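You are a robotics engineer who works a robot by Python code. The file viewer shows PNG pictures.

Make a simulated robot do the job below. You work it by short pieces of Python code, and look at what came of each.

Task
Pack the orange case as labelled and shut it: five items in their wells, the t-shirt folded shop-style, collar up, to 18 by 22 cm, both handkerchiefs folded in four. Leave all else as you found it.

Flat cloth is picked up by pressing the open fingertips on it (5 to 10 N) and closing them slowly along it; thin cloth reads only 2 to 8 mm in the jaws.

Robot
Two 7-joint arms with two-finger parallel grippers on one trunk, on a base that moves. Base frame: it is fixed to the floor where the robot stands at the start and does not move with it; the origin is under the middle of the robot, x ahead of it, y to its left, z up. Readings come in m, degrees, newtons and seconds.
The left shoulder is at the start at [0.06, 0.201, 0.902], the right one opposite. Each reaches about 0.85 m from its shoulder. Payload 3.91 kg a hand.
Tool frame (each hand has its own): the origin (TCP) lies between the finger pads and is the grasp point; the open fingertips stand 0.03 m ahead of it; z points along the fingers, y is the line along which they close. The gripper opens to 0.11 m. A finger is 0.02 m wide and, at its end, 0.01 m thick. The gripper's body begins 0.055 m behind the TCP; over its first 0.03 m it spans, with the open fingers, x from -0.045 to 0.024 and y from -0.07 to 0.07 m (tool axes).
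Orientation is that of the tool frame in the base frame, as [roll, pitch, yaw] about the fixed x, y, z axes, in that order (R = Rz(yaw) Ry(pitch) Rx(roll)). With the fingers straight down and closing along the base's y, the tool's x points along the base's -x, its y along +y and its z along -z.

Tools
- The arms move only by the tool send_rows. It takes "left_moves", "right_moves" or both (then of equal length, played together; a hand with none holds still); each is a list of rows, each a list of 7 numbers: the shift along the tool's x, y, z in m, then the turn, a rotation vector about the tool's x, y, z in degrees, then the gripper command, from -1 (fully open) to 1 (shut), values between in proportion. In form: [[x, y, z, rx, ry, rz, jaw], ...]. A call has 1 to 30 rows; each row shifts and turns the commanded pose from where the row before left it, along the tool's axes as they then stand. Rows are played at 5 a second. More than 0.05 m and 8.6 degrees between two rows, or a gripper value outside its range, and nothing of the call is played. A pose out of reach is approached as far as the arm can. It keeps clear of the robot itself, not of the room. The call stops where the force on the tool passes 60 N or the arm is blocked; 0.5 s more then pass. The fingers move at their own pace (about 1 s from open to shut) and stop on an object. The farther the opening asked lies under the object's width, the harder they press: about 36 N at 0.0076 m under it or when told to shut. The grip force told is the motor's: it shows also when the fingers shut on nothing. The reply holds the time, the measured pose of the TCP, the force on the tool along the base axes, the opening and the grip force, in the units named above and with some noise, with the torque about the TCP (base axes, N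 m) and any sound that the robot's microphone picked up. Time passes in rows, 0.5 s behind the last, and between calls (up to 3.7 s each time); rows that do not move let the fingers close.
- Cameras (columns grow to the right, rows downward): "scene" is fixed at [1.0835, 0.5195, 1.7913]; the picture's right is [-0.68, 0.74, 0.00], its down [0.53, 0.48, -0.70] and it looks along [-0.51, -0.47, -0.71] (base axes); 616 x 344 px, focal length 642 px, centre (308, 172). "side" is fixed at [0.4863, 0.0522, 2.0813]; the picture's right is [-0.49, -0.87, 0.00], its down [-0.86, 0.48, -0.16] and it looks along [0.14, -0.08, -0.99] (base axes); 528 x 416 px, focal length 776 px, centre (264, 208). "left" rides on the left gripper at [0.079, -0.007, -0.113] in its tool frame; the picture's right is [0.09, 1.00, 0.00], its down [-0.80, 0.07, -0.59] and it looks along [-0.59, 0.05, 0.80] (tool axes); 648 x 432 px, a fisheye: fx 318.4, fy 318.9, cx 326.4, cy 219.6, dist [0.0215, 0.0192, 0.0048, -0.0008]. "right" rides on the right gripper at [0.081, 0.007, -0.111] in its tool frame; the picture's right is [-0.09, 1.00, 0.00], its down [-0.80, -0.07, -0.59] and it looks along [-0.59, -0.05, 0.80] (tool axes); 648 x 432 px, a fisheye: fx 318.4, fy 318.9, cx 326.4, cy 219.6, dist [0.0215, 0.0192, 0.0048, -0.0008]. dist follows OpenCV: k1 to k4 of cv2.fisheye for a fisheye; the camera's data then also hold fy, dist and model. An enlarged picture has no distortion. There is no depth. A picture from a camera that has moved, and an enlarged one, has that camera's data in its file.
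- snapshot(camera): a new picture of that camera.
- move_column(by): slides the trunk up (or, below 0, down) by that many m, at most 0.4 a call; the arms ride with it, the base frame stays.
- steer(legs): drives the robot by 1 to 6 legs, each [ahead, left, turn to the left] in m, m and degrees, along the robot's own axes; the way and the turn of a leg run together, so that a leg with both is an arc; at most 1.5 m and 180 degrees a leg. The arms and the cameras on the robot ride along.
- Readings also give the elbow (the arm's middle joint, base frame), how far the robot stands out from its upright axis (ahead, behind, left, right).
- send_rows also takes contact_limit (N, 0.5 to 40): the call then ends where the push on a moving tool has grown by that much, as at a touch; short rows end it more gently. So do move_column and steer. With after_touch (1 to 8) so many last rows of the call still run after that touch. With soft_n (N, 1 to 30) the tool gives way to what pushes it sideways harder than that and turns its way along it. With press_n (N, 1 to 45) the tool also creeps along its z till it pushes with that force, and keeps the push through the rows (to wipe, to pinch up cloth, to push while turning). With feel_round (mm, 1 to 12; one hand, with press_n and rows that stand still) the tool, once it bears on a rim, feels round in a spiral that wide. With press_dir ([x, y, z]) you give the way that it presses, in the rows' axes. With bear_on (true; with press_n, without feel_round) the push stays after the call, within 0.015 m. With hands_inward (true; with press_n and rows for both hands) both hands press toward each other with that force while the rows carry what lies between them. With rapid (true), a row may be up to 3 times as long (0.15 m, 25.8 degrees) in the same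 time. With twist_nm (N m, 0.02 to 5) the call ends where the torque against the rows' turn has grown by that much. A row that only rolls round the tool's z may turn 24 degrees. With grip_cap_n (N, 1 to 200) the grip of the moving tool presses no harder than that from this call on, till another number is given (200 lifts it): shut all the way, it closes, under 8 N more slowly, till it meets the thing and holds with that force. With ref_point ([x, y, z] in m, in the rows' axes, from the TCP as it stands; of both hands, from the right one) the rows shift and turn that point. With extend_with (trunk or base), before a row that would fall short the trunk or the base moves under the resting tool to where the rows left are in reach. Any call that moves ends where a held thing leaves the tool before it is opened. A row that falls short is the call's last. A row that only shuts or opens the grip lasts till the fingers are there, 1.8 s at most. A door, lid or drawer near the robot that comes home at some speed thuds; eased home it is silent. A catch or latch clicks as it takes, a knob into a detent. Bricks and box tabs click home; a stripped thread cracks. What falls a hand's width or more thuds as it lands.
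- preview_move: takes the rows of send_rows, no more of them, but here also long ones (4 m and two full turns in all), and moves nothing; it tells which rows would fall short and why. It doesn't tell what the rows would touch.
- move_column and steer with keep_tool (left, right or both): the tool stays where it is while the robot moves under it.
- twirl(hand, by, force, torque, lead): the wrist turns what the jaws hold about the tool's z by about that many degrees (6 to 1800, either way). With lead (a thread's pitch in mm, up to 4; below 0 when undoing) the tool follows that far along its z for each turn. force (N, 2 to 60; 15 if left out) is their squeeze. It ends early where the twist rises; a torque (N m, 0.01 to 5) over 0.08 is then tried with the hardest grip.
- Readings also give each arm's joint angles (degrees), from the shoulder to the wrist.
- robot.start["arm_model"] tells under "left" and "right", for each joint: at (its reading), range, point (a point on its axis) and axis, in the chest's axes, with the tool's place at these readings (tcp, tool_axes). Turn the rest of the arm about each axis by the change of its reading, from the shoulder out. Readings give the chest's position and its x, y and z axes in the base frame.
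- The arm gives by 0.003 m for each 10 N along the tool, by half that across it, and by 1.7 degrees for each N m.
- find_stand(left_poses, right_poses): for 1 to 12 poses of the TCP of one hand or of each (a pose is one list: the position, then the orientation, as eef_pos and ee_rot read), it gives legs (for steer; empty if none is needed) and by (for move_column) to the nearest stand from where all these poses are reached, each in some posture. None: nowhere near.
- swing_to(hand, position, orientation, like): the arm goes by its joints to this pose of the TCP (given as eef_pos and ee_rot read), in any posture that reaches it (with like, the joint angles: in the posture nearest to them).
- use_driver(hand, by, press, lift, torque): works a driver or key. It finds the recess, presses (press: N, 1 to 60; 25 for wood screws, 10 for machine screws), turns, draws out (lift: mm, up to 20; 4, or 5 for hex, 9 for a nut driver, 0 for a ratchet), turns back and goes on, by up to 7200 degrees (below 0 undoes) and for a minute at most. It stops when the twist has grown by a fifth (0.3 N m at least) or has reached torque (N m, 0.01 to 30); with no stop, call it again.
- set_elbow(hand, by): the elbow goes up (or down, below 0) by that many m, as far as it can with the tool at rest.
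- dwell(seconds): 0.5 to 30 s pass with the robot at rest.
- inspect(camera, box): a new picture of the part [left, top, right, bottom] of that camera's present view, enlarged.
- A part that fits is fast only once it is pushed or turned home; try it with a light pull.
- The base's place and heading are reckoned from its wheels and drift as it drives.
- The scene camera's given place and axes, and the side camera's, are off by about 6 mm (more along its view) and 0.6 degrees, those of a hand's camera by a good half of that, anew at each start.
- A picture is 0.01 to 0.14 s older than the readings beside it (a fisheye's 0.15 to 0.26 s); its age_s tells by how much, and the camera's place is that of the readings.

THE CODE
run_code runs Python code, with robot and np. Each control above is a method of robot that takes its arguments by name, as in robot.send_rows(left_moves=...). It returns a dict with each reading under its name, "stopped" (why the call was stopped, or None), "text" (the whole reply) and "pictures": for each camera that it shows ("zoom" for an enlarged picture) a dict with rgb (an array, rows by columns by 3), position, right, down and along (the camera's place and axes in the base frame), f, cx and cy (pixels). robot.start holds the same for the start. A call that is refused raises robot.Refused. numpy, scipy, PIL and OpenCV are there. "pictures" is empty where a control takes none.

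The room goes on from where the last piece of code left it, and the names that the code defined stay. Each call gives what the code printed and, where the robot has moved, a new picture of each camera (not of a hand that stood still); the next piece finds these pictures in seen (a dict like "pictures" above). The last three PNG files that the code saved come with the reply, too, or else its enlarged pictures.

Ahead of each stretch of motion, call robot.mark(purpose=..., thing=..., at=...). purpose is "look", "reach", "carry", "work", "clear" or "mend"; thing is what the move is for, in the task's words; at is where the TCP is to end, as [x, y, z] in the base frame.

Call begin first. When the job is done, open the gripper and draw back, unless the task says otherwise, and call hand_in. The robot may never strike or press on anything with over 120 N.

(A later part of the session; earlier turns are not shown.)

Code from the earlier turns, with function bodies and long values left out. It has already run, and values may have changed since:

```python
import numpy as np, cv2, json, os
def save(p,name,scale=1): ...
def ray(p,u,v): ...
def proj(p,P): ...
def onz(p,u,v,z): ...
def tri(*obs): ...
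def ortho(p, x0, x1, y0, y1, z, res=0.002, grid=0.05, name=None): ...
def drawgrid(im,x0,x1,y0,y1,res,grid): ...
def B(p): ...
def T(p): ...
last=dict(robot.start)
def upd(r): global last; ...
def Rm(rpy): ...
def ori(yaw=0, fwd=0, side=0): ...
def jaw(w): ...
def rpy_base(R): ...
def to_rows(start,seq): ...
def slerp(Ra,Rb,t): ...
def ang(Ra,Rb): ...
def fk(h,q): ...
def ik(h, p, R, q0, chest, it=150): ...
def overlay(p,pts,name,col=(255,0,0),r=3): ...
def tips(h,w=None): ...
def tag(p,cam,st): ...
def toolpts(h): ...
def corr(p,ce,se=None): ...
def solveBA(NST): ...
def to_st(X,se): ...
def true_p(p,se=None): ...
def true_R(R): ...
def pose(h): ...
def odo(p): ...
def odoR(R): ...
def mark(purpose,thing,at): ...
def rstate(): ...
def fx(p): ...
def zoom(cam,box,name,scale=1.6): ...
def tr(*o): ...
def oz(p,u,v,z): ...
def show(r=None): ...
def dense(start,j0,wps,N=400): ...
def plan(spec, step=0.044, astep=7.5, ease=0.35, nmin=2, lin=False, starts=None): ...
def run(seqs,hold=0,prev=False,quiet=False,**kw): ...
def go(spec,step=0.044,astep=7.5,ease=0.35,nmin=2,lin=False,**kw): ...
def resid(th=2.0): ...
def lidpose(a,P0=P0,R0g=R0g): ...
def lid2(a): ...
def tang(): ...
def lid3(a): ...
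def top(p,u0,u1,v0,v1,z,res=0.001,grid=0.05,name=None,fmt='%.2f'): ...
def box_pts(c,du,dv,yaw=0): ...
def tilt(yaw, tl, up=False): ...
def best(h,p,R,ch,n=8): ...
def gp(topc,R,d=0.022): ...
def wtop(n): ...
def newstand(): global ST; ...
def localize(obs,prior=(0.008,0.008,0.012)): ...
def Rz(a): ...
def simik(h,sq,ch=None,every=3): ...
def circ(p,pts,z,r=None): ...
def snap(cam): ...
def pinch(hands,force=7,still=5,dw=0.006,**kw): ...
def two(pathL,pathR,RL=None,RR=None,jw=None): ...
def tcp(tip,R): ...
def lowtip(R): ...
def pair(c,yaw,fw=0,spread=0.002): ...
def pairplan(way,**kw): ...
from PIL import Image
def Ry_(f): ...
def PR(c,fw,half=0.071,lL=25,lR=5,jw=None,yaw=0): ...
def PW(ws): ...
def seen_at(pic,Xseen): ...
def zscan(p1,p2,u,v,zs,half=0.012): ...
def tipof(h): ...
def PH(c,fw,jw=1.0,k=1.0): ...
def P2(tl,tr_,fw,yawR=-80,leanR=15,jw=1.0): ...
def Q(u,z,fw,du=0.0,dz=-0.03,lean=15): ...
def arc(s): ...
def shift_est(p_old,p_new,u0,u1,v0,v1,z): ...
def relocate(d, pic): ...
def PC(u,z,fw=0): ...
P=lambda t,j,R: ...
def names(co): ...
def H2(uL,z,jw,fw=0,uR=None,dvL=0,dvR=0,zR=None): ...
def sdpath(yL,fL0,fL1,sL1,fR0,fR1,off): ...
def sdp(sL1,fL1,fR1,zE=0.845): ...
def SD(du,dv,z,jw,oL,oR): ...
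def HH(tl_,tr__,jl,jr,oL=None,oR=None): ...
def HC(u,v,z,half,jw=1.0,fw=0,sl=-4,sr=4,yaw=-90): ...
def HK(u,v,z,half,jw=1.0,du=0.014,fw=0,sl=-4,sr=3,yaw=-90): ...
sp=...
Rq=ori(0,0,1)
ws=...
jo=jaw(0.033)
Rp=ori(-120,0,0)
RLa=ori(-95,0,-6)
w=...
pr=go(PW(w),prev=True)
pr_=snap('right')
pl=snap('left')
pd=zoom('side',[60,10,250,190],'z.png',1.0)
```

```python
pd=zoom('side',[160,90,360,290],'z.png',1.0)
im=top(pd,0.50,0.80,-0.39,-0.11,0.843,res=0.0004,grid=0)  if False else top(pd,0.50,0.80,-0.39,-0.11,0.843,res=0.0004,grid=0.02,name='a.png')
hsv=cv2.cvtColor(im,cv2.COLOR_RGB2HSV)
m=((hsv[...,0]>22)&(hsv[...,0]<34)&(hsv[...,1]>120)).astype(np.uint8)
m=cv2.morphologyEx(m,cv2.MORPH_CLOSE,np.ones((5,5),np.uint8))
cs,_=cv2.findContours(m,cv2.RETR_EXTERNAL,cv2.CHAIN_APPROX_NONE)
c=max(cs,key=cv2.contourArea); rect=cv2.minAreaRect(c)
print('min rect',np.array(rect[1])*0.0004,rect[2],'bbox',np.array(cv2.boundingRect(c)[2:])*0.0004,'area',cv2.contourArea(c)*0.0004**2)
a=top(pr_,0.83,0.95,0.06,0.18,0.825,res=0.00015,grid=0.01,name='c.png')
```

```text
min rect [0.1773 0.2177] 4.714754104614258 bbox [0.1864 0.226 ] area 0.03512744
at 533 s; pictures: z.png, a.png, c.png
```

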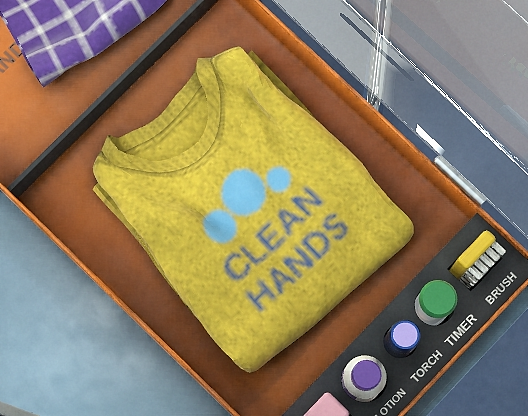

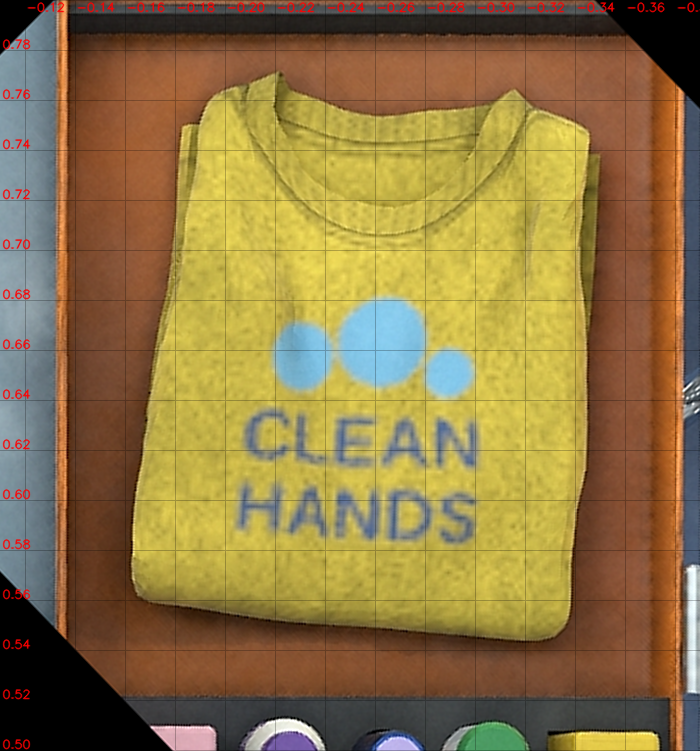

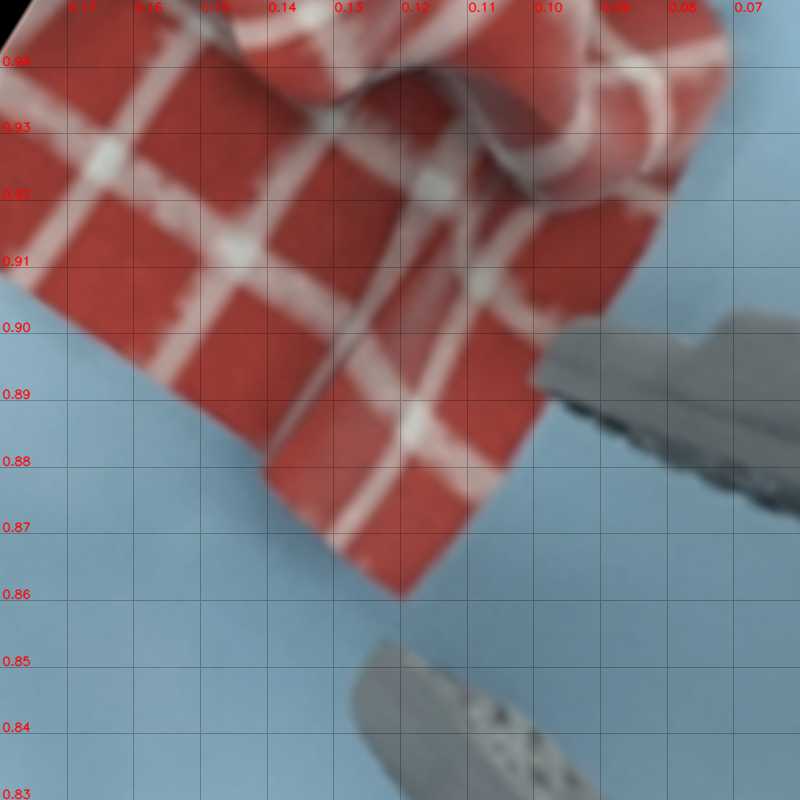

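```python
Rp=ori(-123,0,0); jo=jaw(0.032)
tp=np.array([0.8825,0.1155,0.8225])
mark('reach','red handkerchief: near right corner',tcp(tp,Rp))
r=go({'right':[P(tp,jo,Rp)]},step=0.014,quiet=True)
pr_=snap('right')
a=top(pr_,0.83,0.95,0.06,0.18,0.823,res=0.00015,grid=0.01,name='c.png')
r=pinch(['right'],force=6,still=3,dw=0.005)
print(tipof('right'))
pr_=snap('right'); pl=snap('left')
Image.fromarray(np.hstack([pl['rgb'],pr_['rgb']])).resize((1944,648)).save('b.png')
```

```text
| right joints allow a turn about the tool's z of: [50.0, -350.0]
left p [0.7089 0.2438 0.9604] z [-0.001 -0.108 -0.994] y [ 0.996 -0.085  0.009] w 0.0339 gf 0.1 F [ 0.   0.1 -0.2] el [0.58 0.36 1.43] q [-18.4, 32.4, -10.5, 123.9, -17.6, 27.5, -69.8]
right p [0.8838 0.1156 0.8512] z [ 0.004  0.006 -1.   ] y [ 0.835 -0.55  -0.   ] w 0.0018 gf 35.9 F [ 0.5 -0.3  5.6] el [0.69 0.03 1.29] q [-30.0, 74.3, -19.4, 72.2, 0.6, 42.1, 146.2]
robot [0.3471 0.1105 1.1455 0.1982] t 539.4 [-0.59, 0.0]
[0.8839 0.1158 0.8212]
at 539 s; pictures: scene, right, side, c.png, b.png
```

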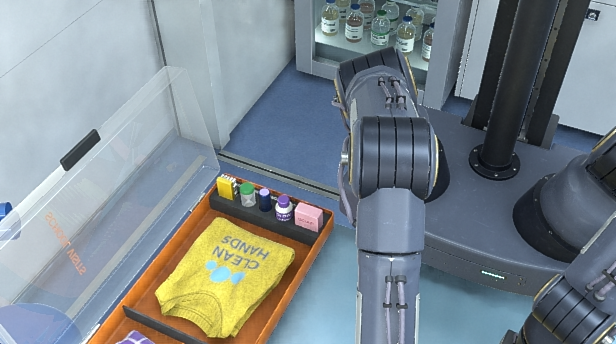

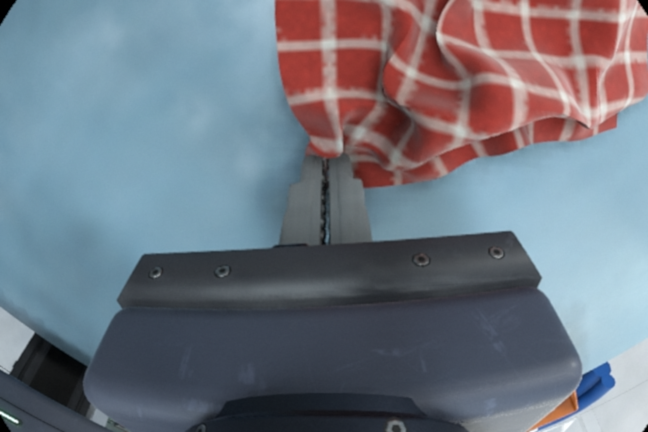

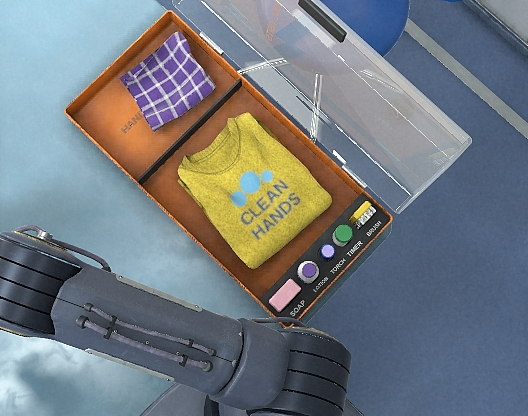

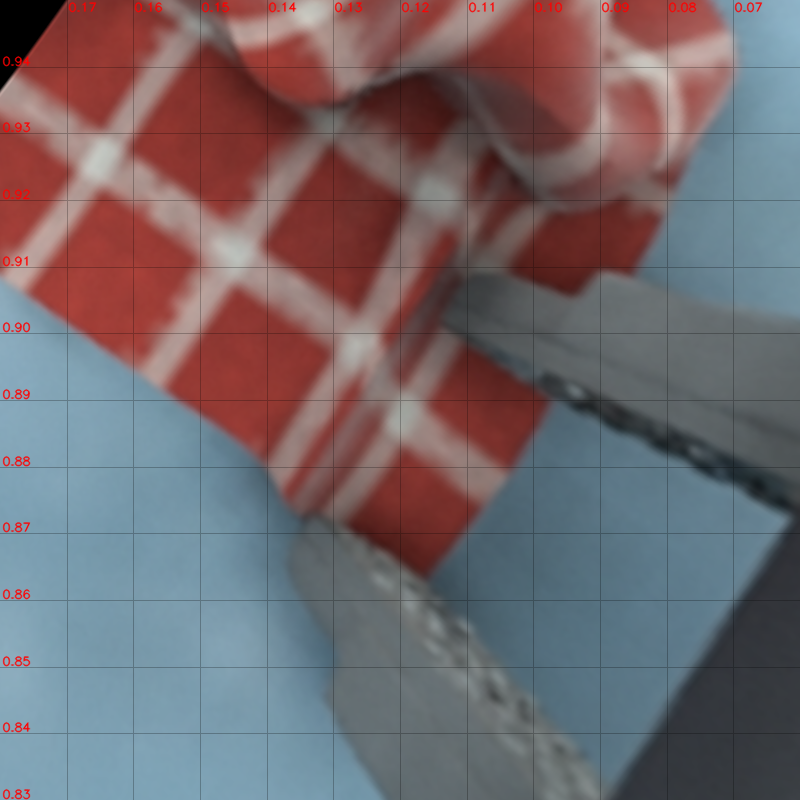

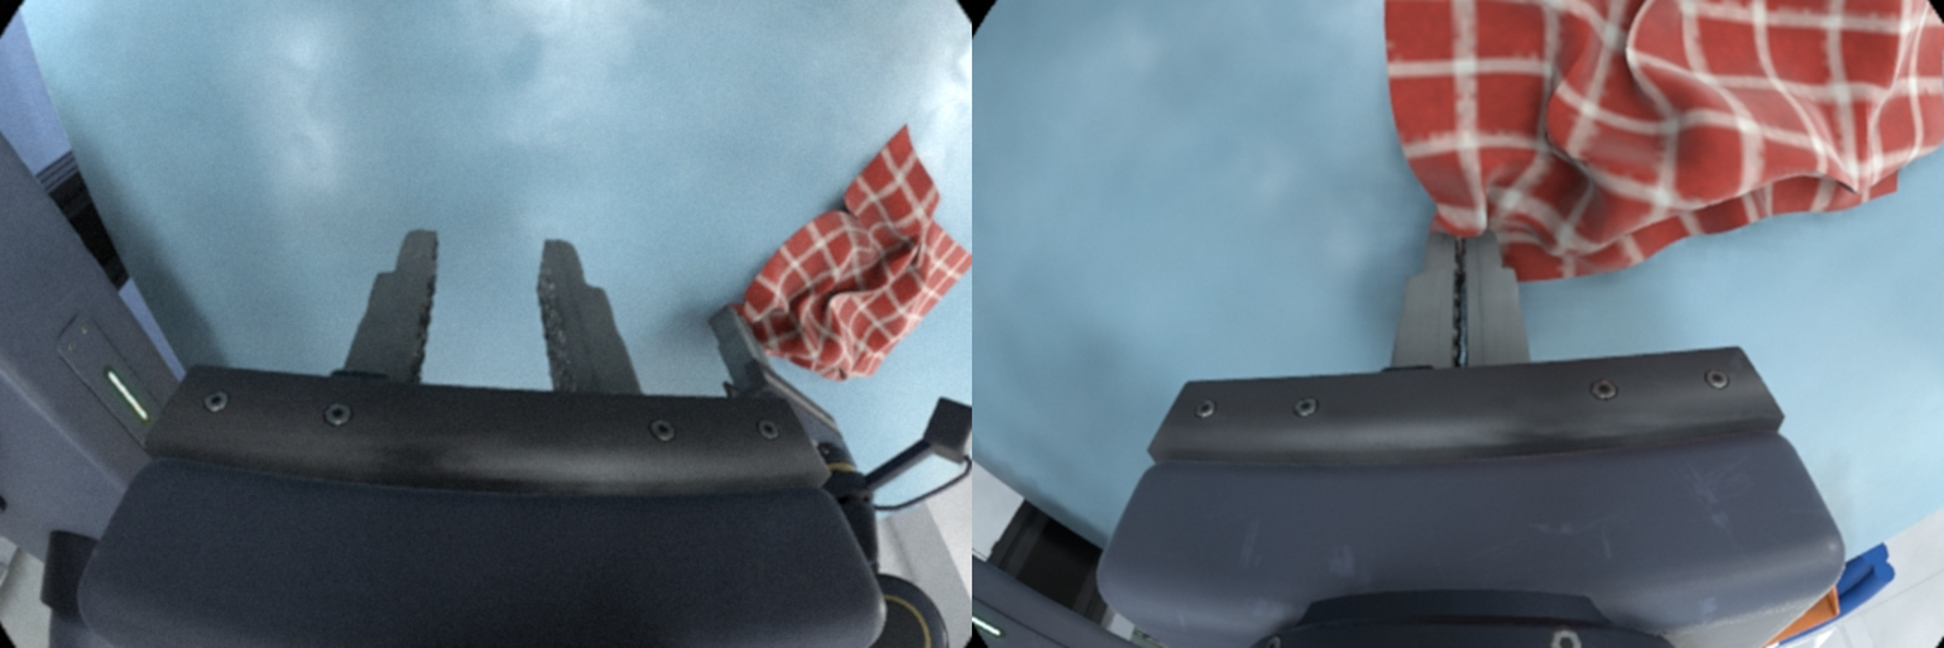

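```python
mark('work','red handkerchief: draw it out by its right corner',tcp(np.array([0.735,-0.058,0.855]),ori(-97,0,3)))
sp={'right':[P([0.865,0.10,0.86],1.0,ori(-120,0,0)),P([0.80,0.025,0.885],1.0,ori(-108,0,2)),P([0.735,-0.058,0.855],1.0,ori(-97,0,3))]}
pr=go(sp,prev=True,step=0.028)
if 'every row' in pr['text']:
    r=go(sp,step=0.028)
pr_=snap('right'); pl=snap('left')
Image.fromarray(np.hstack([pl['rgb'],pr_['rgb']])).resize((1944,648)).save('b.png')
top(pl,0.68,1.04,-0.04,0.26,0.824,res=0.0004,grid=0.02,name='c.png')
pd=zoom('side',[0,166,304,416],'z.png',1.0)
top(pd,0.68,1.0,-0.12,0.22,0.824,res=0.0004,grid=0.02,name='a.png')
```

```text
11 rows; every row is in reach
  | right joints allow a turn about the tool's z of: [130.0, -330.0]
left p [0.709  0.2434 0.9604] z [-0.001 -0.108 -0.994] y [ 0.996 -0.085  0.009] w 0.0339 gf 0.1 F [ 0.   0.  -0.3] el [0.58 0.36 1.43] q [-18.4, 32.4, -10.5, 123.9, -17.6, 27.5, -69.9]
right p [ 0.7348 -0.0595  0.8823] z [-0.007  0.054 -0.999] y [ 0.992 -0.122 -0.014] w 0.0018 gf 35.8 F [ 0.2  0.1 -0.5] el [ 0.64 -0.11  1.38] q [-15.0, 47.0, -18.3, 118.3, -12.4, 17.6, 111.3]
robot [0.3471 0.1099 1.1455 0.1982] t 542.5 [-0.59, 0.0]
at 543 s; pictures: scene, right, side, c.png, z.png, a.png
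```

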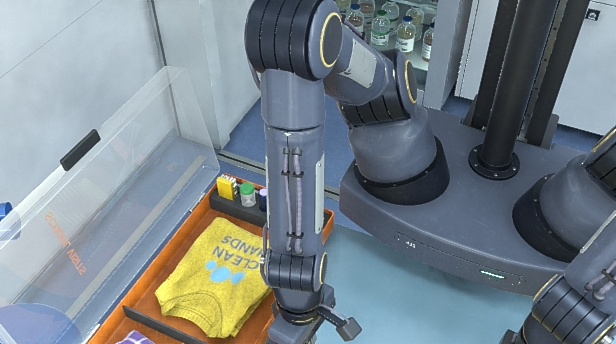

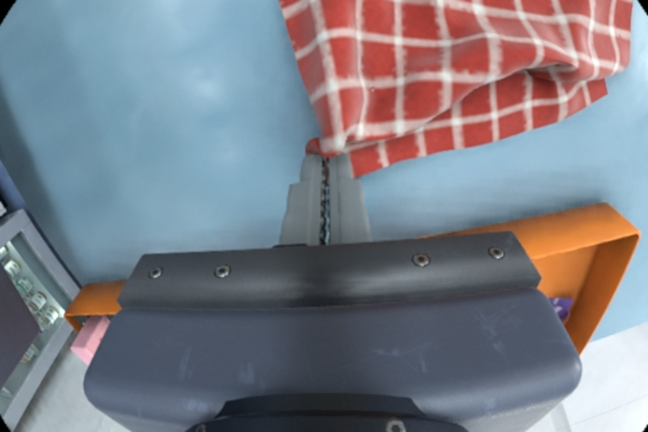

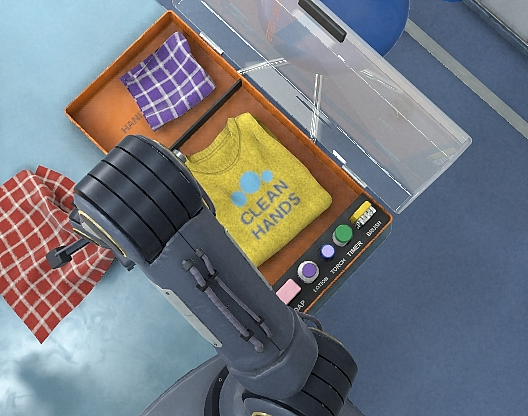

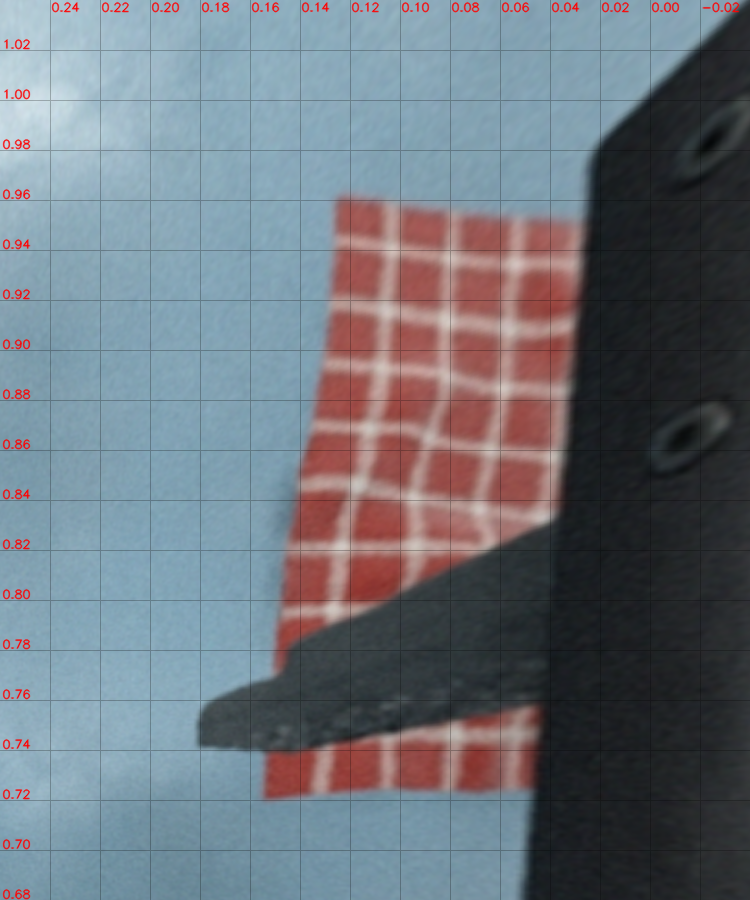

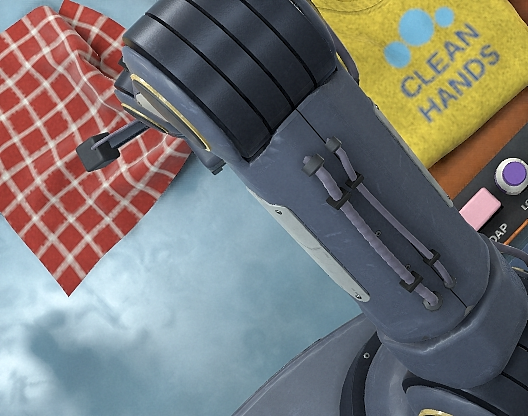

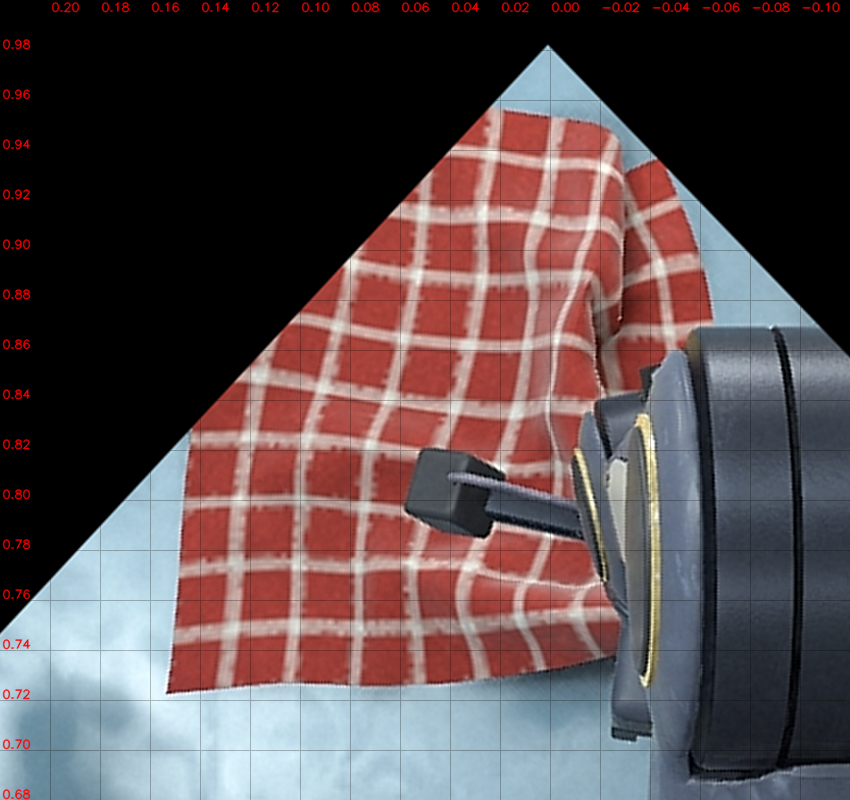

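```python
Rp=ori(-92,0,-1); jo=jaw(0.032)
tp=np.array([0.7435,0.1415,0.8228])
mark('reach','red handkerchief: near left corner',tcp(tp,Rp))
sp={'left':[P([0.74,0.15,0.872],jo,Rp),P(tp,jo,Rp)]}
pr=go(sp,prev=True,step=0.03)
if 'every row' in pr['text']:
    r=go(sp,step=0.03,quiet=True)
print(tipof('left'))
pl=snap('left')
a=top(pl,0.69,0.81,0.08,0.20,0.823,res=0.00015,grid=0.01,name='c.png')
```

```text
8 rows; every row is in reach
[0.7439 0.1418 0.8233]
at 545 s; pictures: scene, left, side, c.png
```

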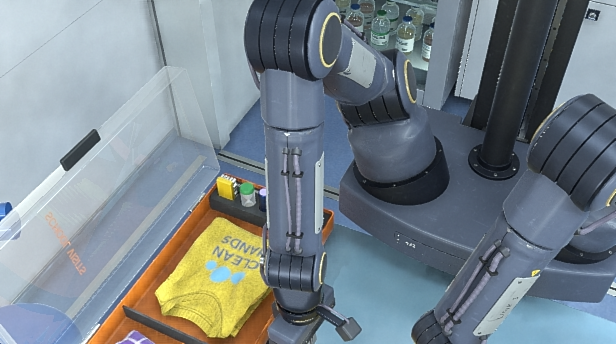

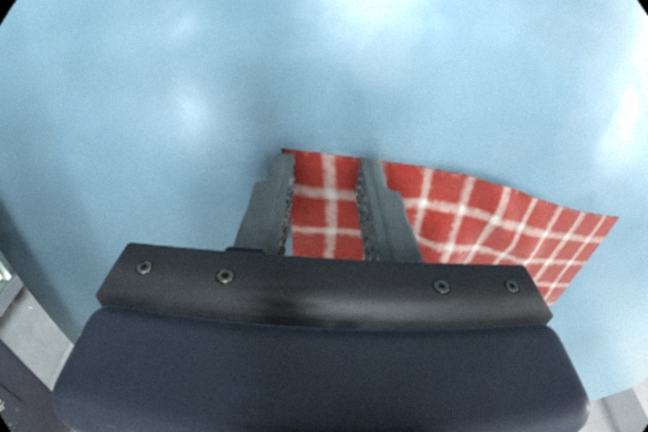

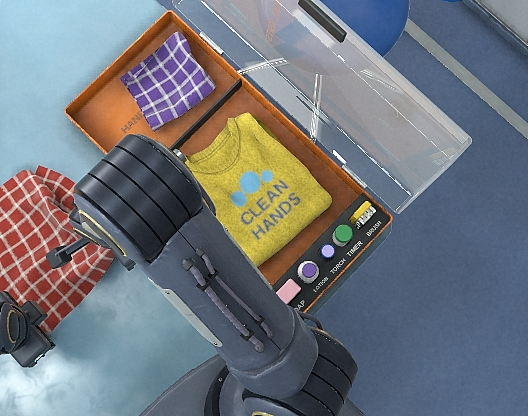

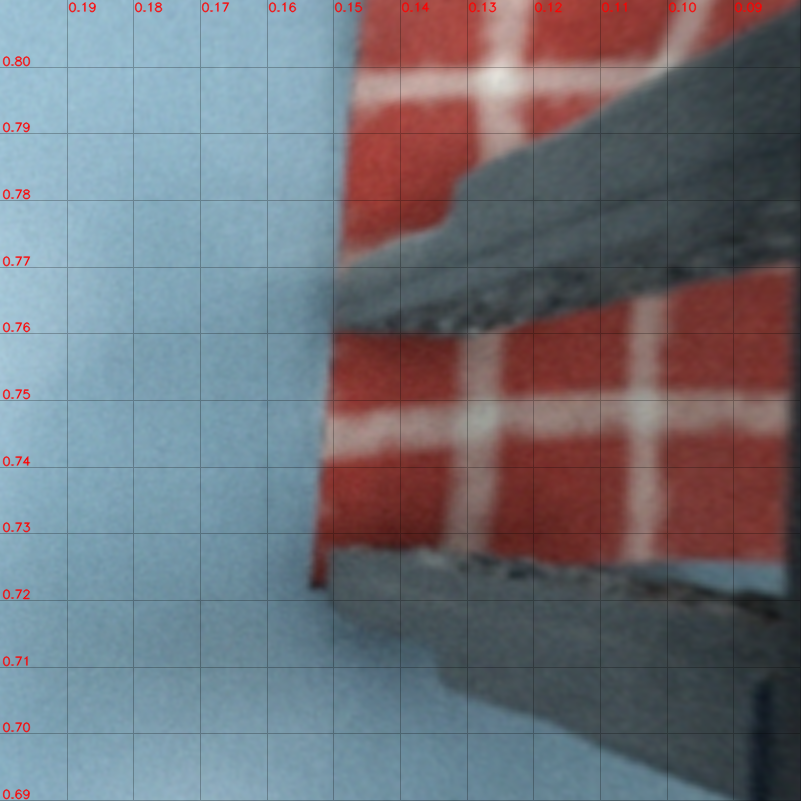

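```python
r=go({'left':[P([0.7445,0.141,0.8222],jo,Rp)]},quiet=True,nmin=1)
r=pinch(['left'],force=6,still=3,dw=0.005)
print(tipof('left'),tipof('right'))
if last['left_grip_width']>0.0012:
    mark('work','red handkerchief: spread it flat',tcp(np.array([0.77,-0.06,1.02]),ori(-90,0,3)))
    w=[HK(0.75,0.042,0.89,0.102,du=-0.003),HK(0.775,0.043,0.97,0.1025,du=0),HK(0.78,0.043,1.025,0.1025,du=0,fw=6)]
    pr=go(PW(w),prev=True,step=0.04)
    if 'every row' in pr['text']:
        r=go(PW(w),step=0.04)
pr_=snap('right'); pl=snap('left')
Image.fromarray(np.hstack([pl['rgb'],pr_['rgb']])).resize((1944,648)).save('b.png')
pd=zoom('side',[0,166,304,416],'z.png',2.0)
```

```text
| left joints allow a turn about the tool's z of: [160.0, -290.0]
left p [0.745  0.1408 0.8511] z [ 0.003 -0.016 -1.   ] y [ 1.    -0.027  0.003] w 0.0018 gf 36.2 F [-0.1  0.6  6.9] el [0.66 0.22 1.35] q [-31.5, 62.1, -13.2, 106.9, -16.9, 20.3, -51.0]
right p [ 0.7348 -0.0599  0.8823] z [-0.007  0.054 -0.999] y [ 0.992 -0.122 -0.014] w 0.0018 gf 36.0 F [ 0.2  0.  -0.4] el [ 0.64 -0.11  1.38] q [-15.0, 47.0, -18.3, 118.3, -12.4, 17.6, 111.3]
robot [0.3471 0.1094 1.1455 0.1982] t 549.6 [-0.59, 0.0]
[0.7451 0.1403 0.8211] [ 0.7346 -0.0583  0.8523]
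7 rows; every row is in reach
  | left joints allow a turn about the tool's z of: [150.0, -290.0]
  | right joints allow a turn about the tool's z of: [130.0, -320.0]
left p [0.7771 0.1497 1.0526] z [ 0.101 -0.075 -0.992] y [0.995 0.004 0.101] w 0.0018 gf 35.5 F [-0.2  0.1 -0.3] el [0.56 0.31 1.45] q [-33.5, 32.8, -8.7, 105.2, -17.0, 45.1, -52.9]
right p [ 0.7761 -0.0606  1.0553] z [ 0.111  0.049 -0.993] y [0.994 0.003 0.111] w 0.0018 gf 35.4 F [ 0.4  0.2 -0.6] el [ 0.52 -0.15  1.46] q [-22.0, 22.1, -15.2, 111.9, -17.8, 44.0, 109.4]
robot [0.3467 0.1096 1.1452 0.1982] t 551.4 [-0.59, 0.0]
at 552 s; pictures: scene, right, left, side, b.png, z.png
```

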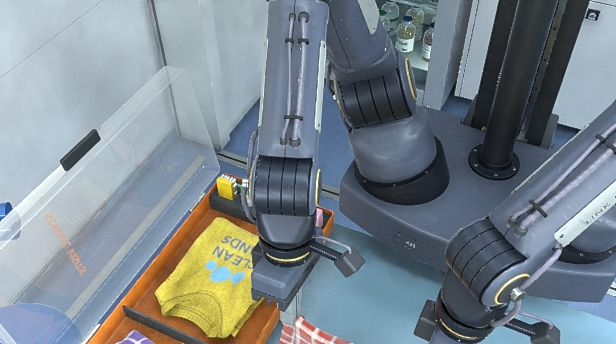

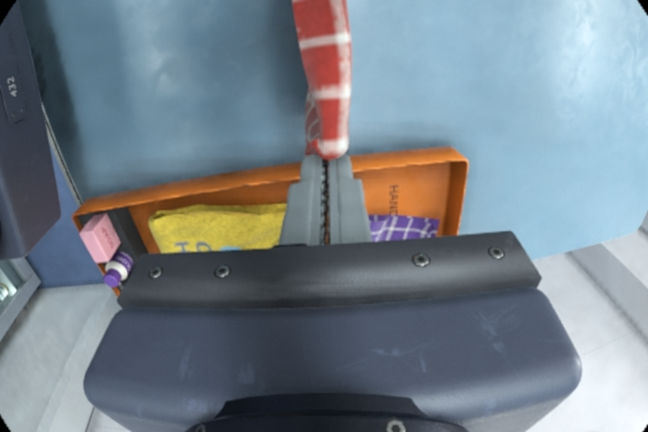

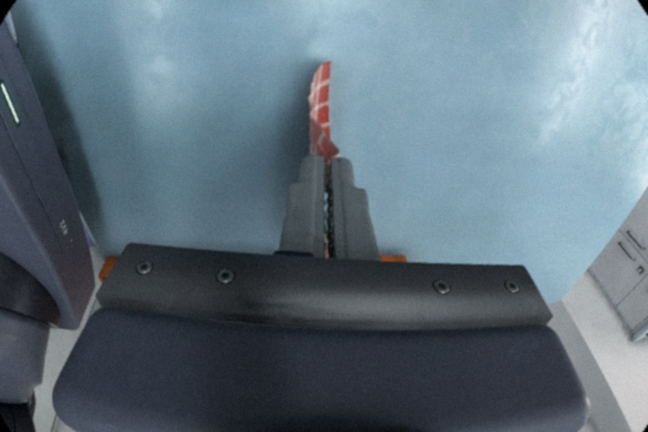

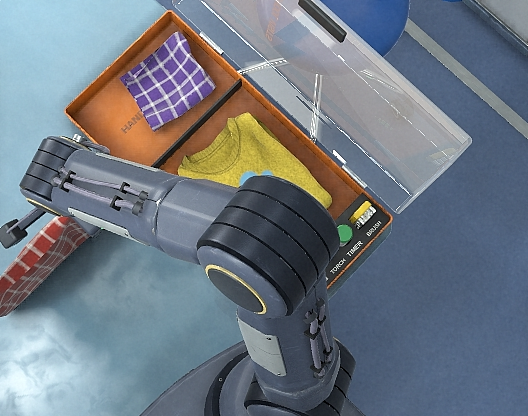

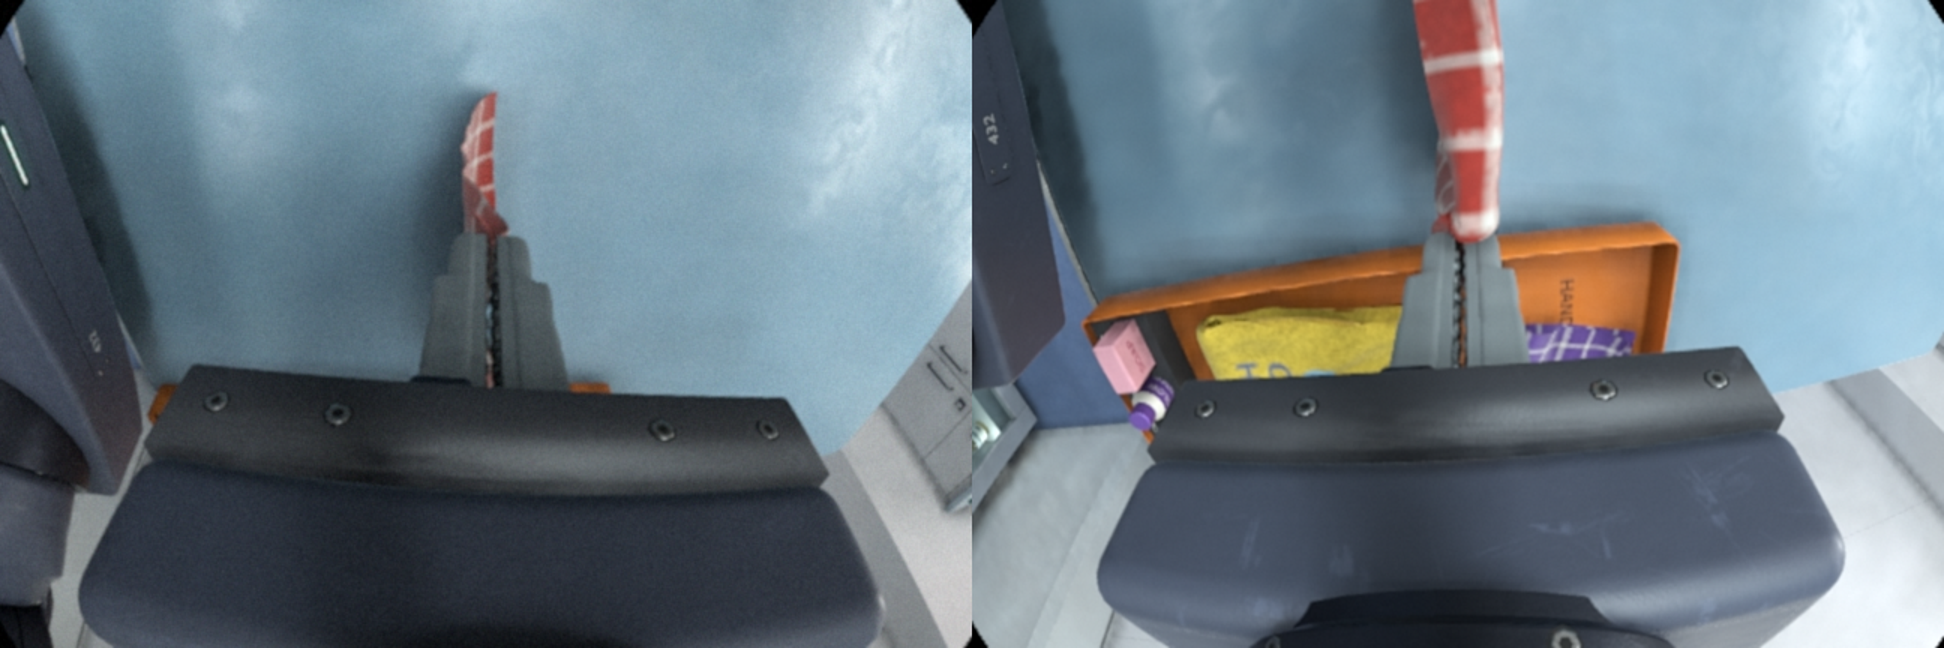

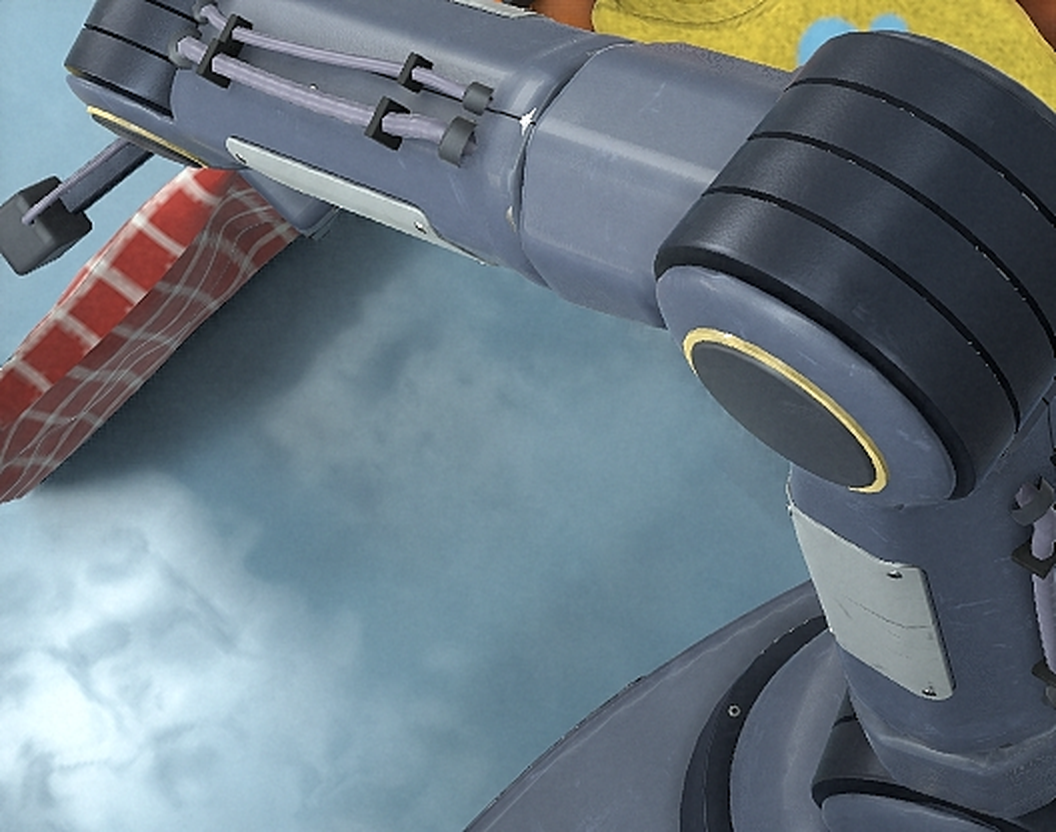

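```python
mark('work','red handkerchief: lay it flat',tcp(np.array([0.635,-0.06,0.885]),ori(-90,0,3)))
w=[HK(0.745,0.043,1.012,0.1025,du=0,fw=6),HK(0.685,0.043,0.95,0.1025,du=0,fw=3),HK(0.635,0.043,0.888,0.1025,du=0)]
pr=go(PW(w),prev=True,step=0.035)
if 'every row' in pr['text']:
    r=go(PW(w),step=0.035)
pr_=snap('right'); pl=snap('left')
a=top(pr_,0.58,0.84,-0.12,0.08,0.823,res=0.0003,grid=0.02)
b=top(pl,0.58,0.84,0.0,0.22,0.823,res=0.0003,grid=0.02)
Image.fromarray(np.hstack([b,a])).save('c.png')
pd=zoom('side',[0,166,304,416],'z.png',1.0)
top(pd,0.56,0.88,-0.12,0.22,0.823,res=0.0004,grid=0.02,name='a.png')
```

```text
8 rows; every row is in reach
  | left joints allow a turn about the tool's z of: [180.0, -300.0]
  | right joints allow a turn about the tool's z of: [150.0, -340.0]
left p [0.6347 0.1474 0.9175] z [-0.    -0.07  -0.998] y [ 1.    -0.001  0.   ] w 0.0018 gf 35.9 F [ 0.3  0.2 -0.1] el [0.59 0.24 1.42] q [-41.2, 46.1, -12.1, 130.3, -21.3, 13.7, -37.0]
right p [ 0.6339 -0.0606  0.9184] z [ 0.     0.052 -0.999] y [ 1.    -0.001  0.   ] w 0.0018 gf 35.8 F [ 0.2  0.1 -0.2] el [ 0.59 -0.11  1.43] q [-23.5, 35.8, -23.1, 139.1, -24.0, 9.3, 118.3]
robot [0.3467 0.1096 1.1453 0.1982] t 553.9 [-0.59, 0.0]
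at 554 s; pictures: scene, right, left, side, c.png, z.png, a.png
```

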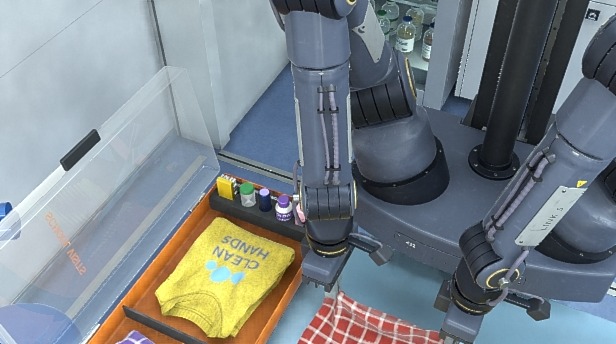

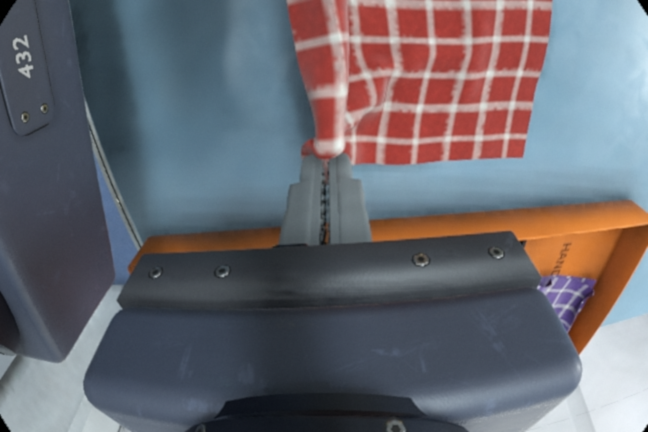

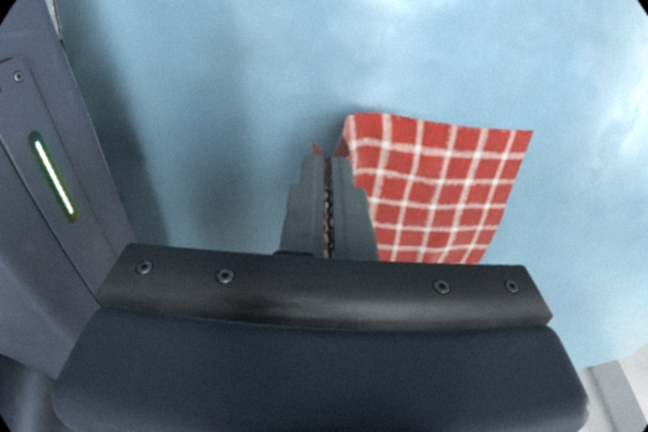

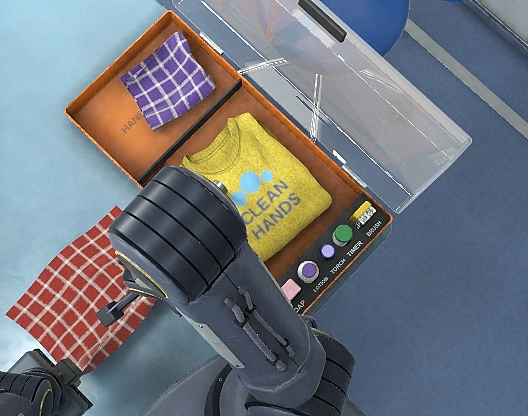

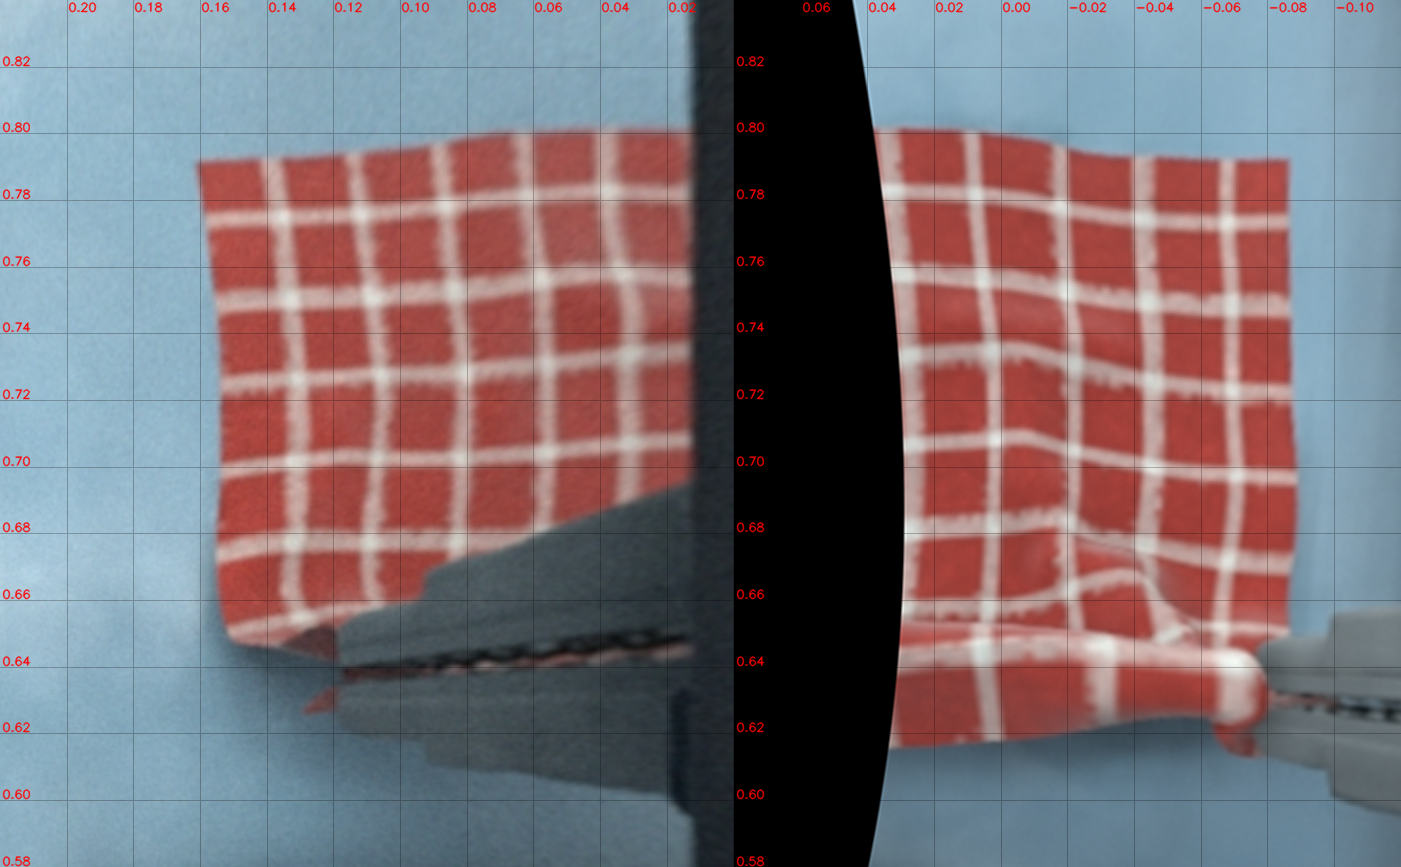

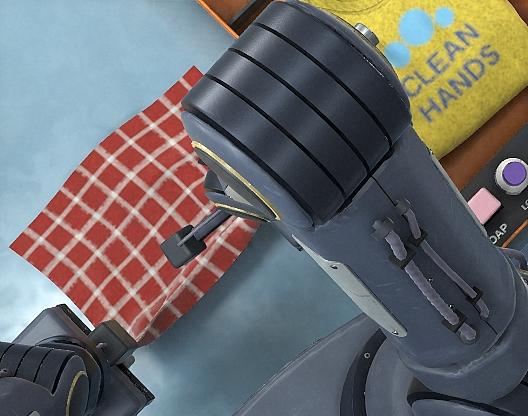

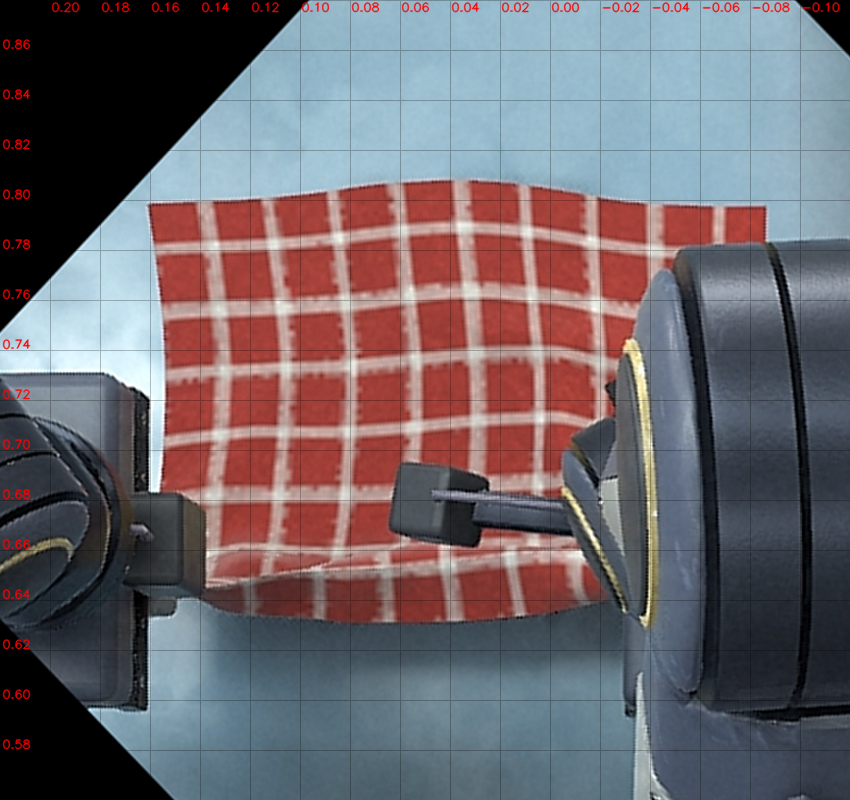

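```python
mark('work','red handkerchief: first fold',tcp(np.array([0.74,-0.058,0.855]),ori(-90,-10,3)))
w=[HK(0.675,0.043,0.90,0.1025,du=0,fw=-3),HK(0.718,0.044,0.884,0.1025,du=0,fw=-7),HK(0.740,0.044,0.855,0.1025,du=0,fw=-10)]
pr=go(PW(w),prev=True,step=0.028)
if 'every row' in pr['text']:
    r=go(PW(w),step=0.028)
print(tipof('left'),tipof('right'))
pr_=snap('right'); pl=snap('left')
a=top(pr_,0.62,0.84,-0.12,0.08,0.824,res=0.0003,grid=0.02)
b=top(pl,0.62,0.84,0.0,0.22,0.824,res=0.0003,grid=0.02)
Image.fromarray(np.hstack([b,a])).save('c.png')
pd=zoom('side',[0,166,304,416],'z.png',1.0)
top(pd,0.56,0.88,-0.12,0.22,0.825,res=0.0004,grid=0.02,name='a.png')
```

```text
7 rows; every row is in reach
  | left joints allow a turn about the tool's z of: [150.0, -290.0]
  | right joints allow a turn about the tool's z of: [130.0, -320.0]
left p [0.7459 0.1482 0.8843] z [-0.168 -0.071 -0.983] y [ 0.986 -0.011 -0.168] w 0.0018 gf 36.3 F [ 0.2  0.  -0.3] el [0.67 0.29 1.35] q [-20.1, 56.7, -2.8, 102.7, -16.3, 36.1, -56.0]
right p [ 0.7458 -0.0603  0.8838] z [-0.173  0.049 -0.984] y [ 0.985  0.003 -0.173] w 0.0018 gf 35.8 F [ 0.3 -0.1 -0.7] el [ 0.66 -0.14  1.37] q [-6.8, 48.5, -8.9, 108.9, -18.1, 34.5, 108.3]
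robot [0.3475 0.1095 1.1448 0.1982] t 555.8 [-0.59, 0.0]
[0.7409 0.1461 0.8548] [ 0.7406 -0.0588  0.8543]
at 556 s; pictures: scene, right, left, side, c.png, z.png, a.png
```

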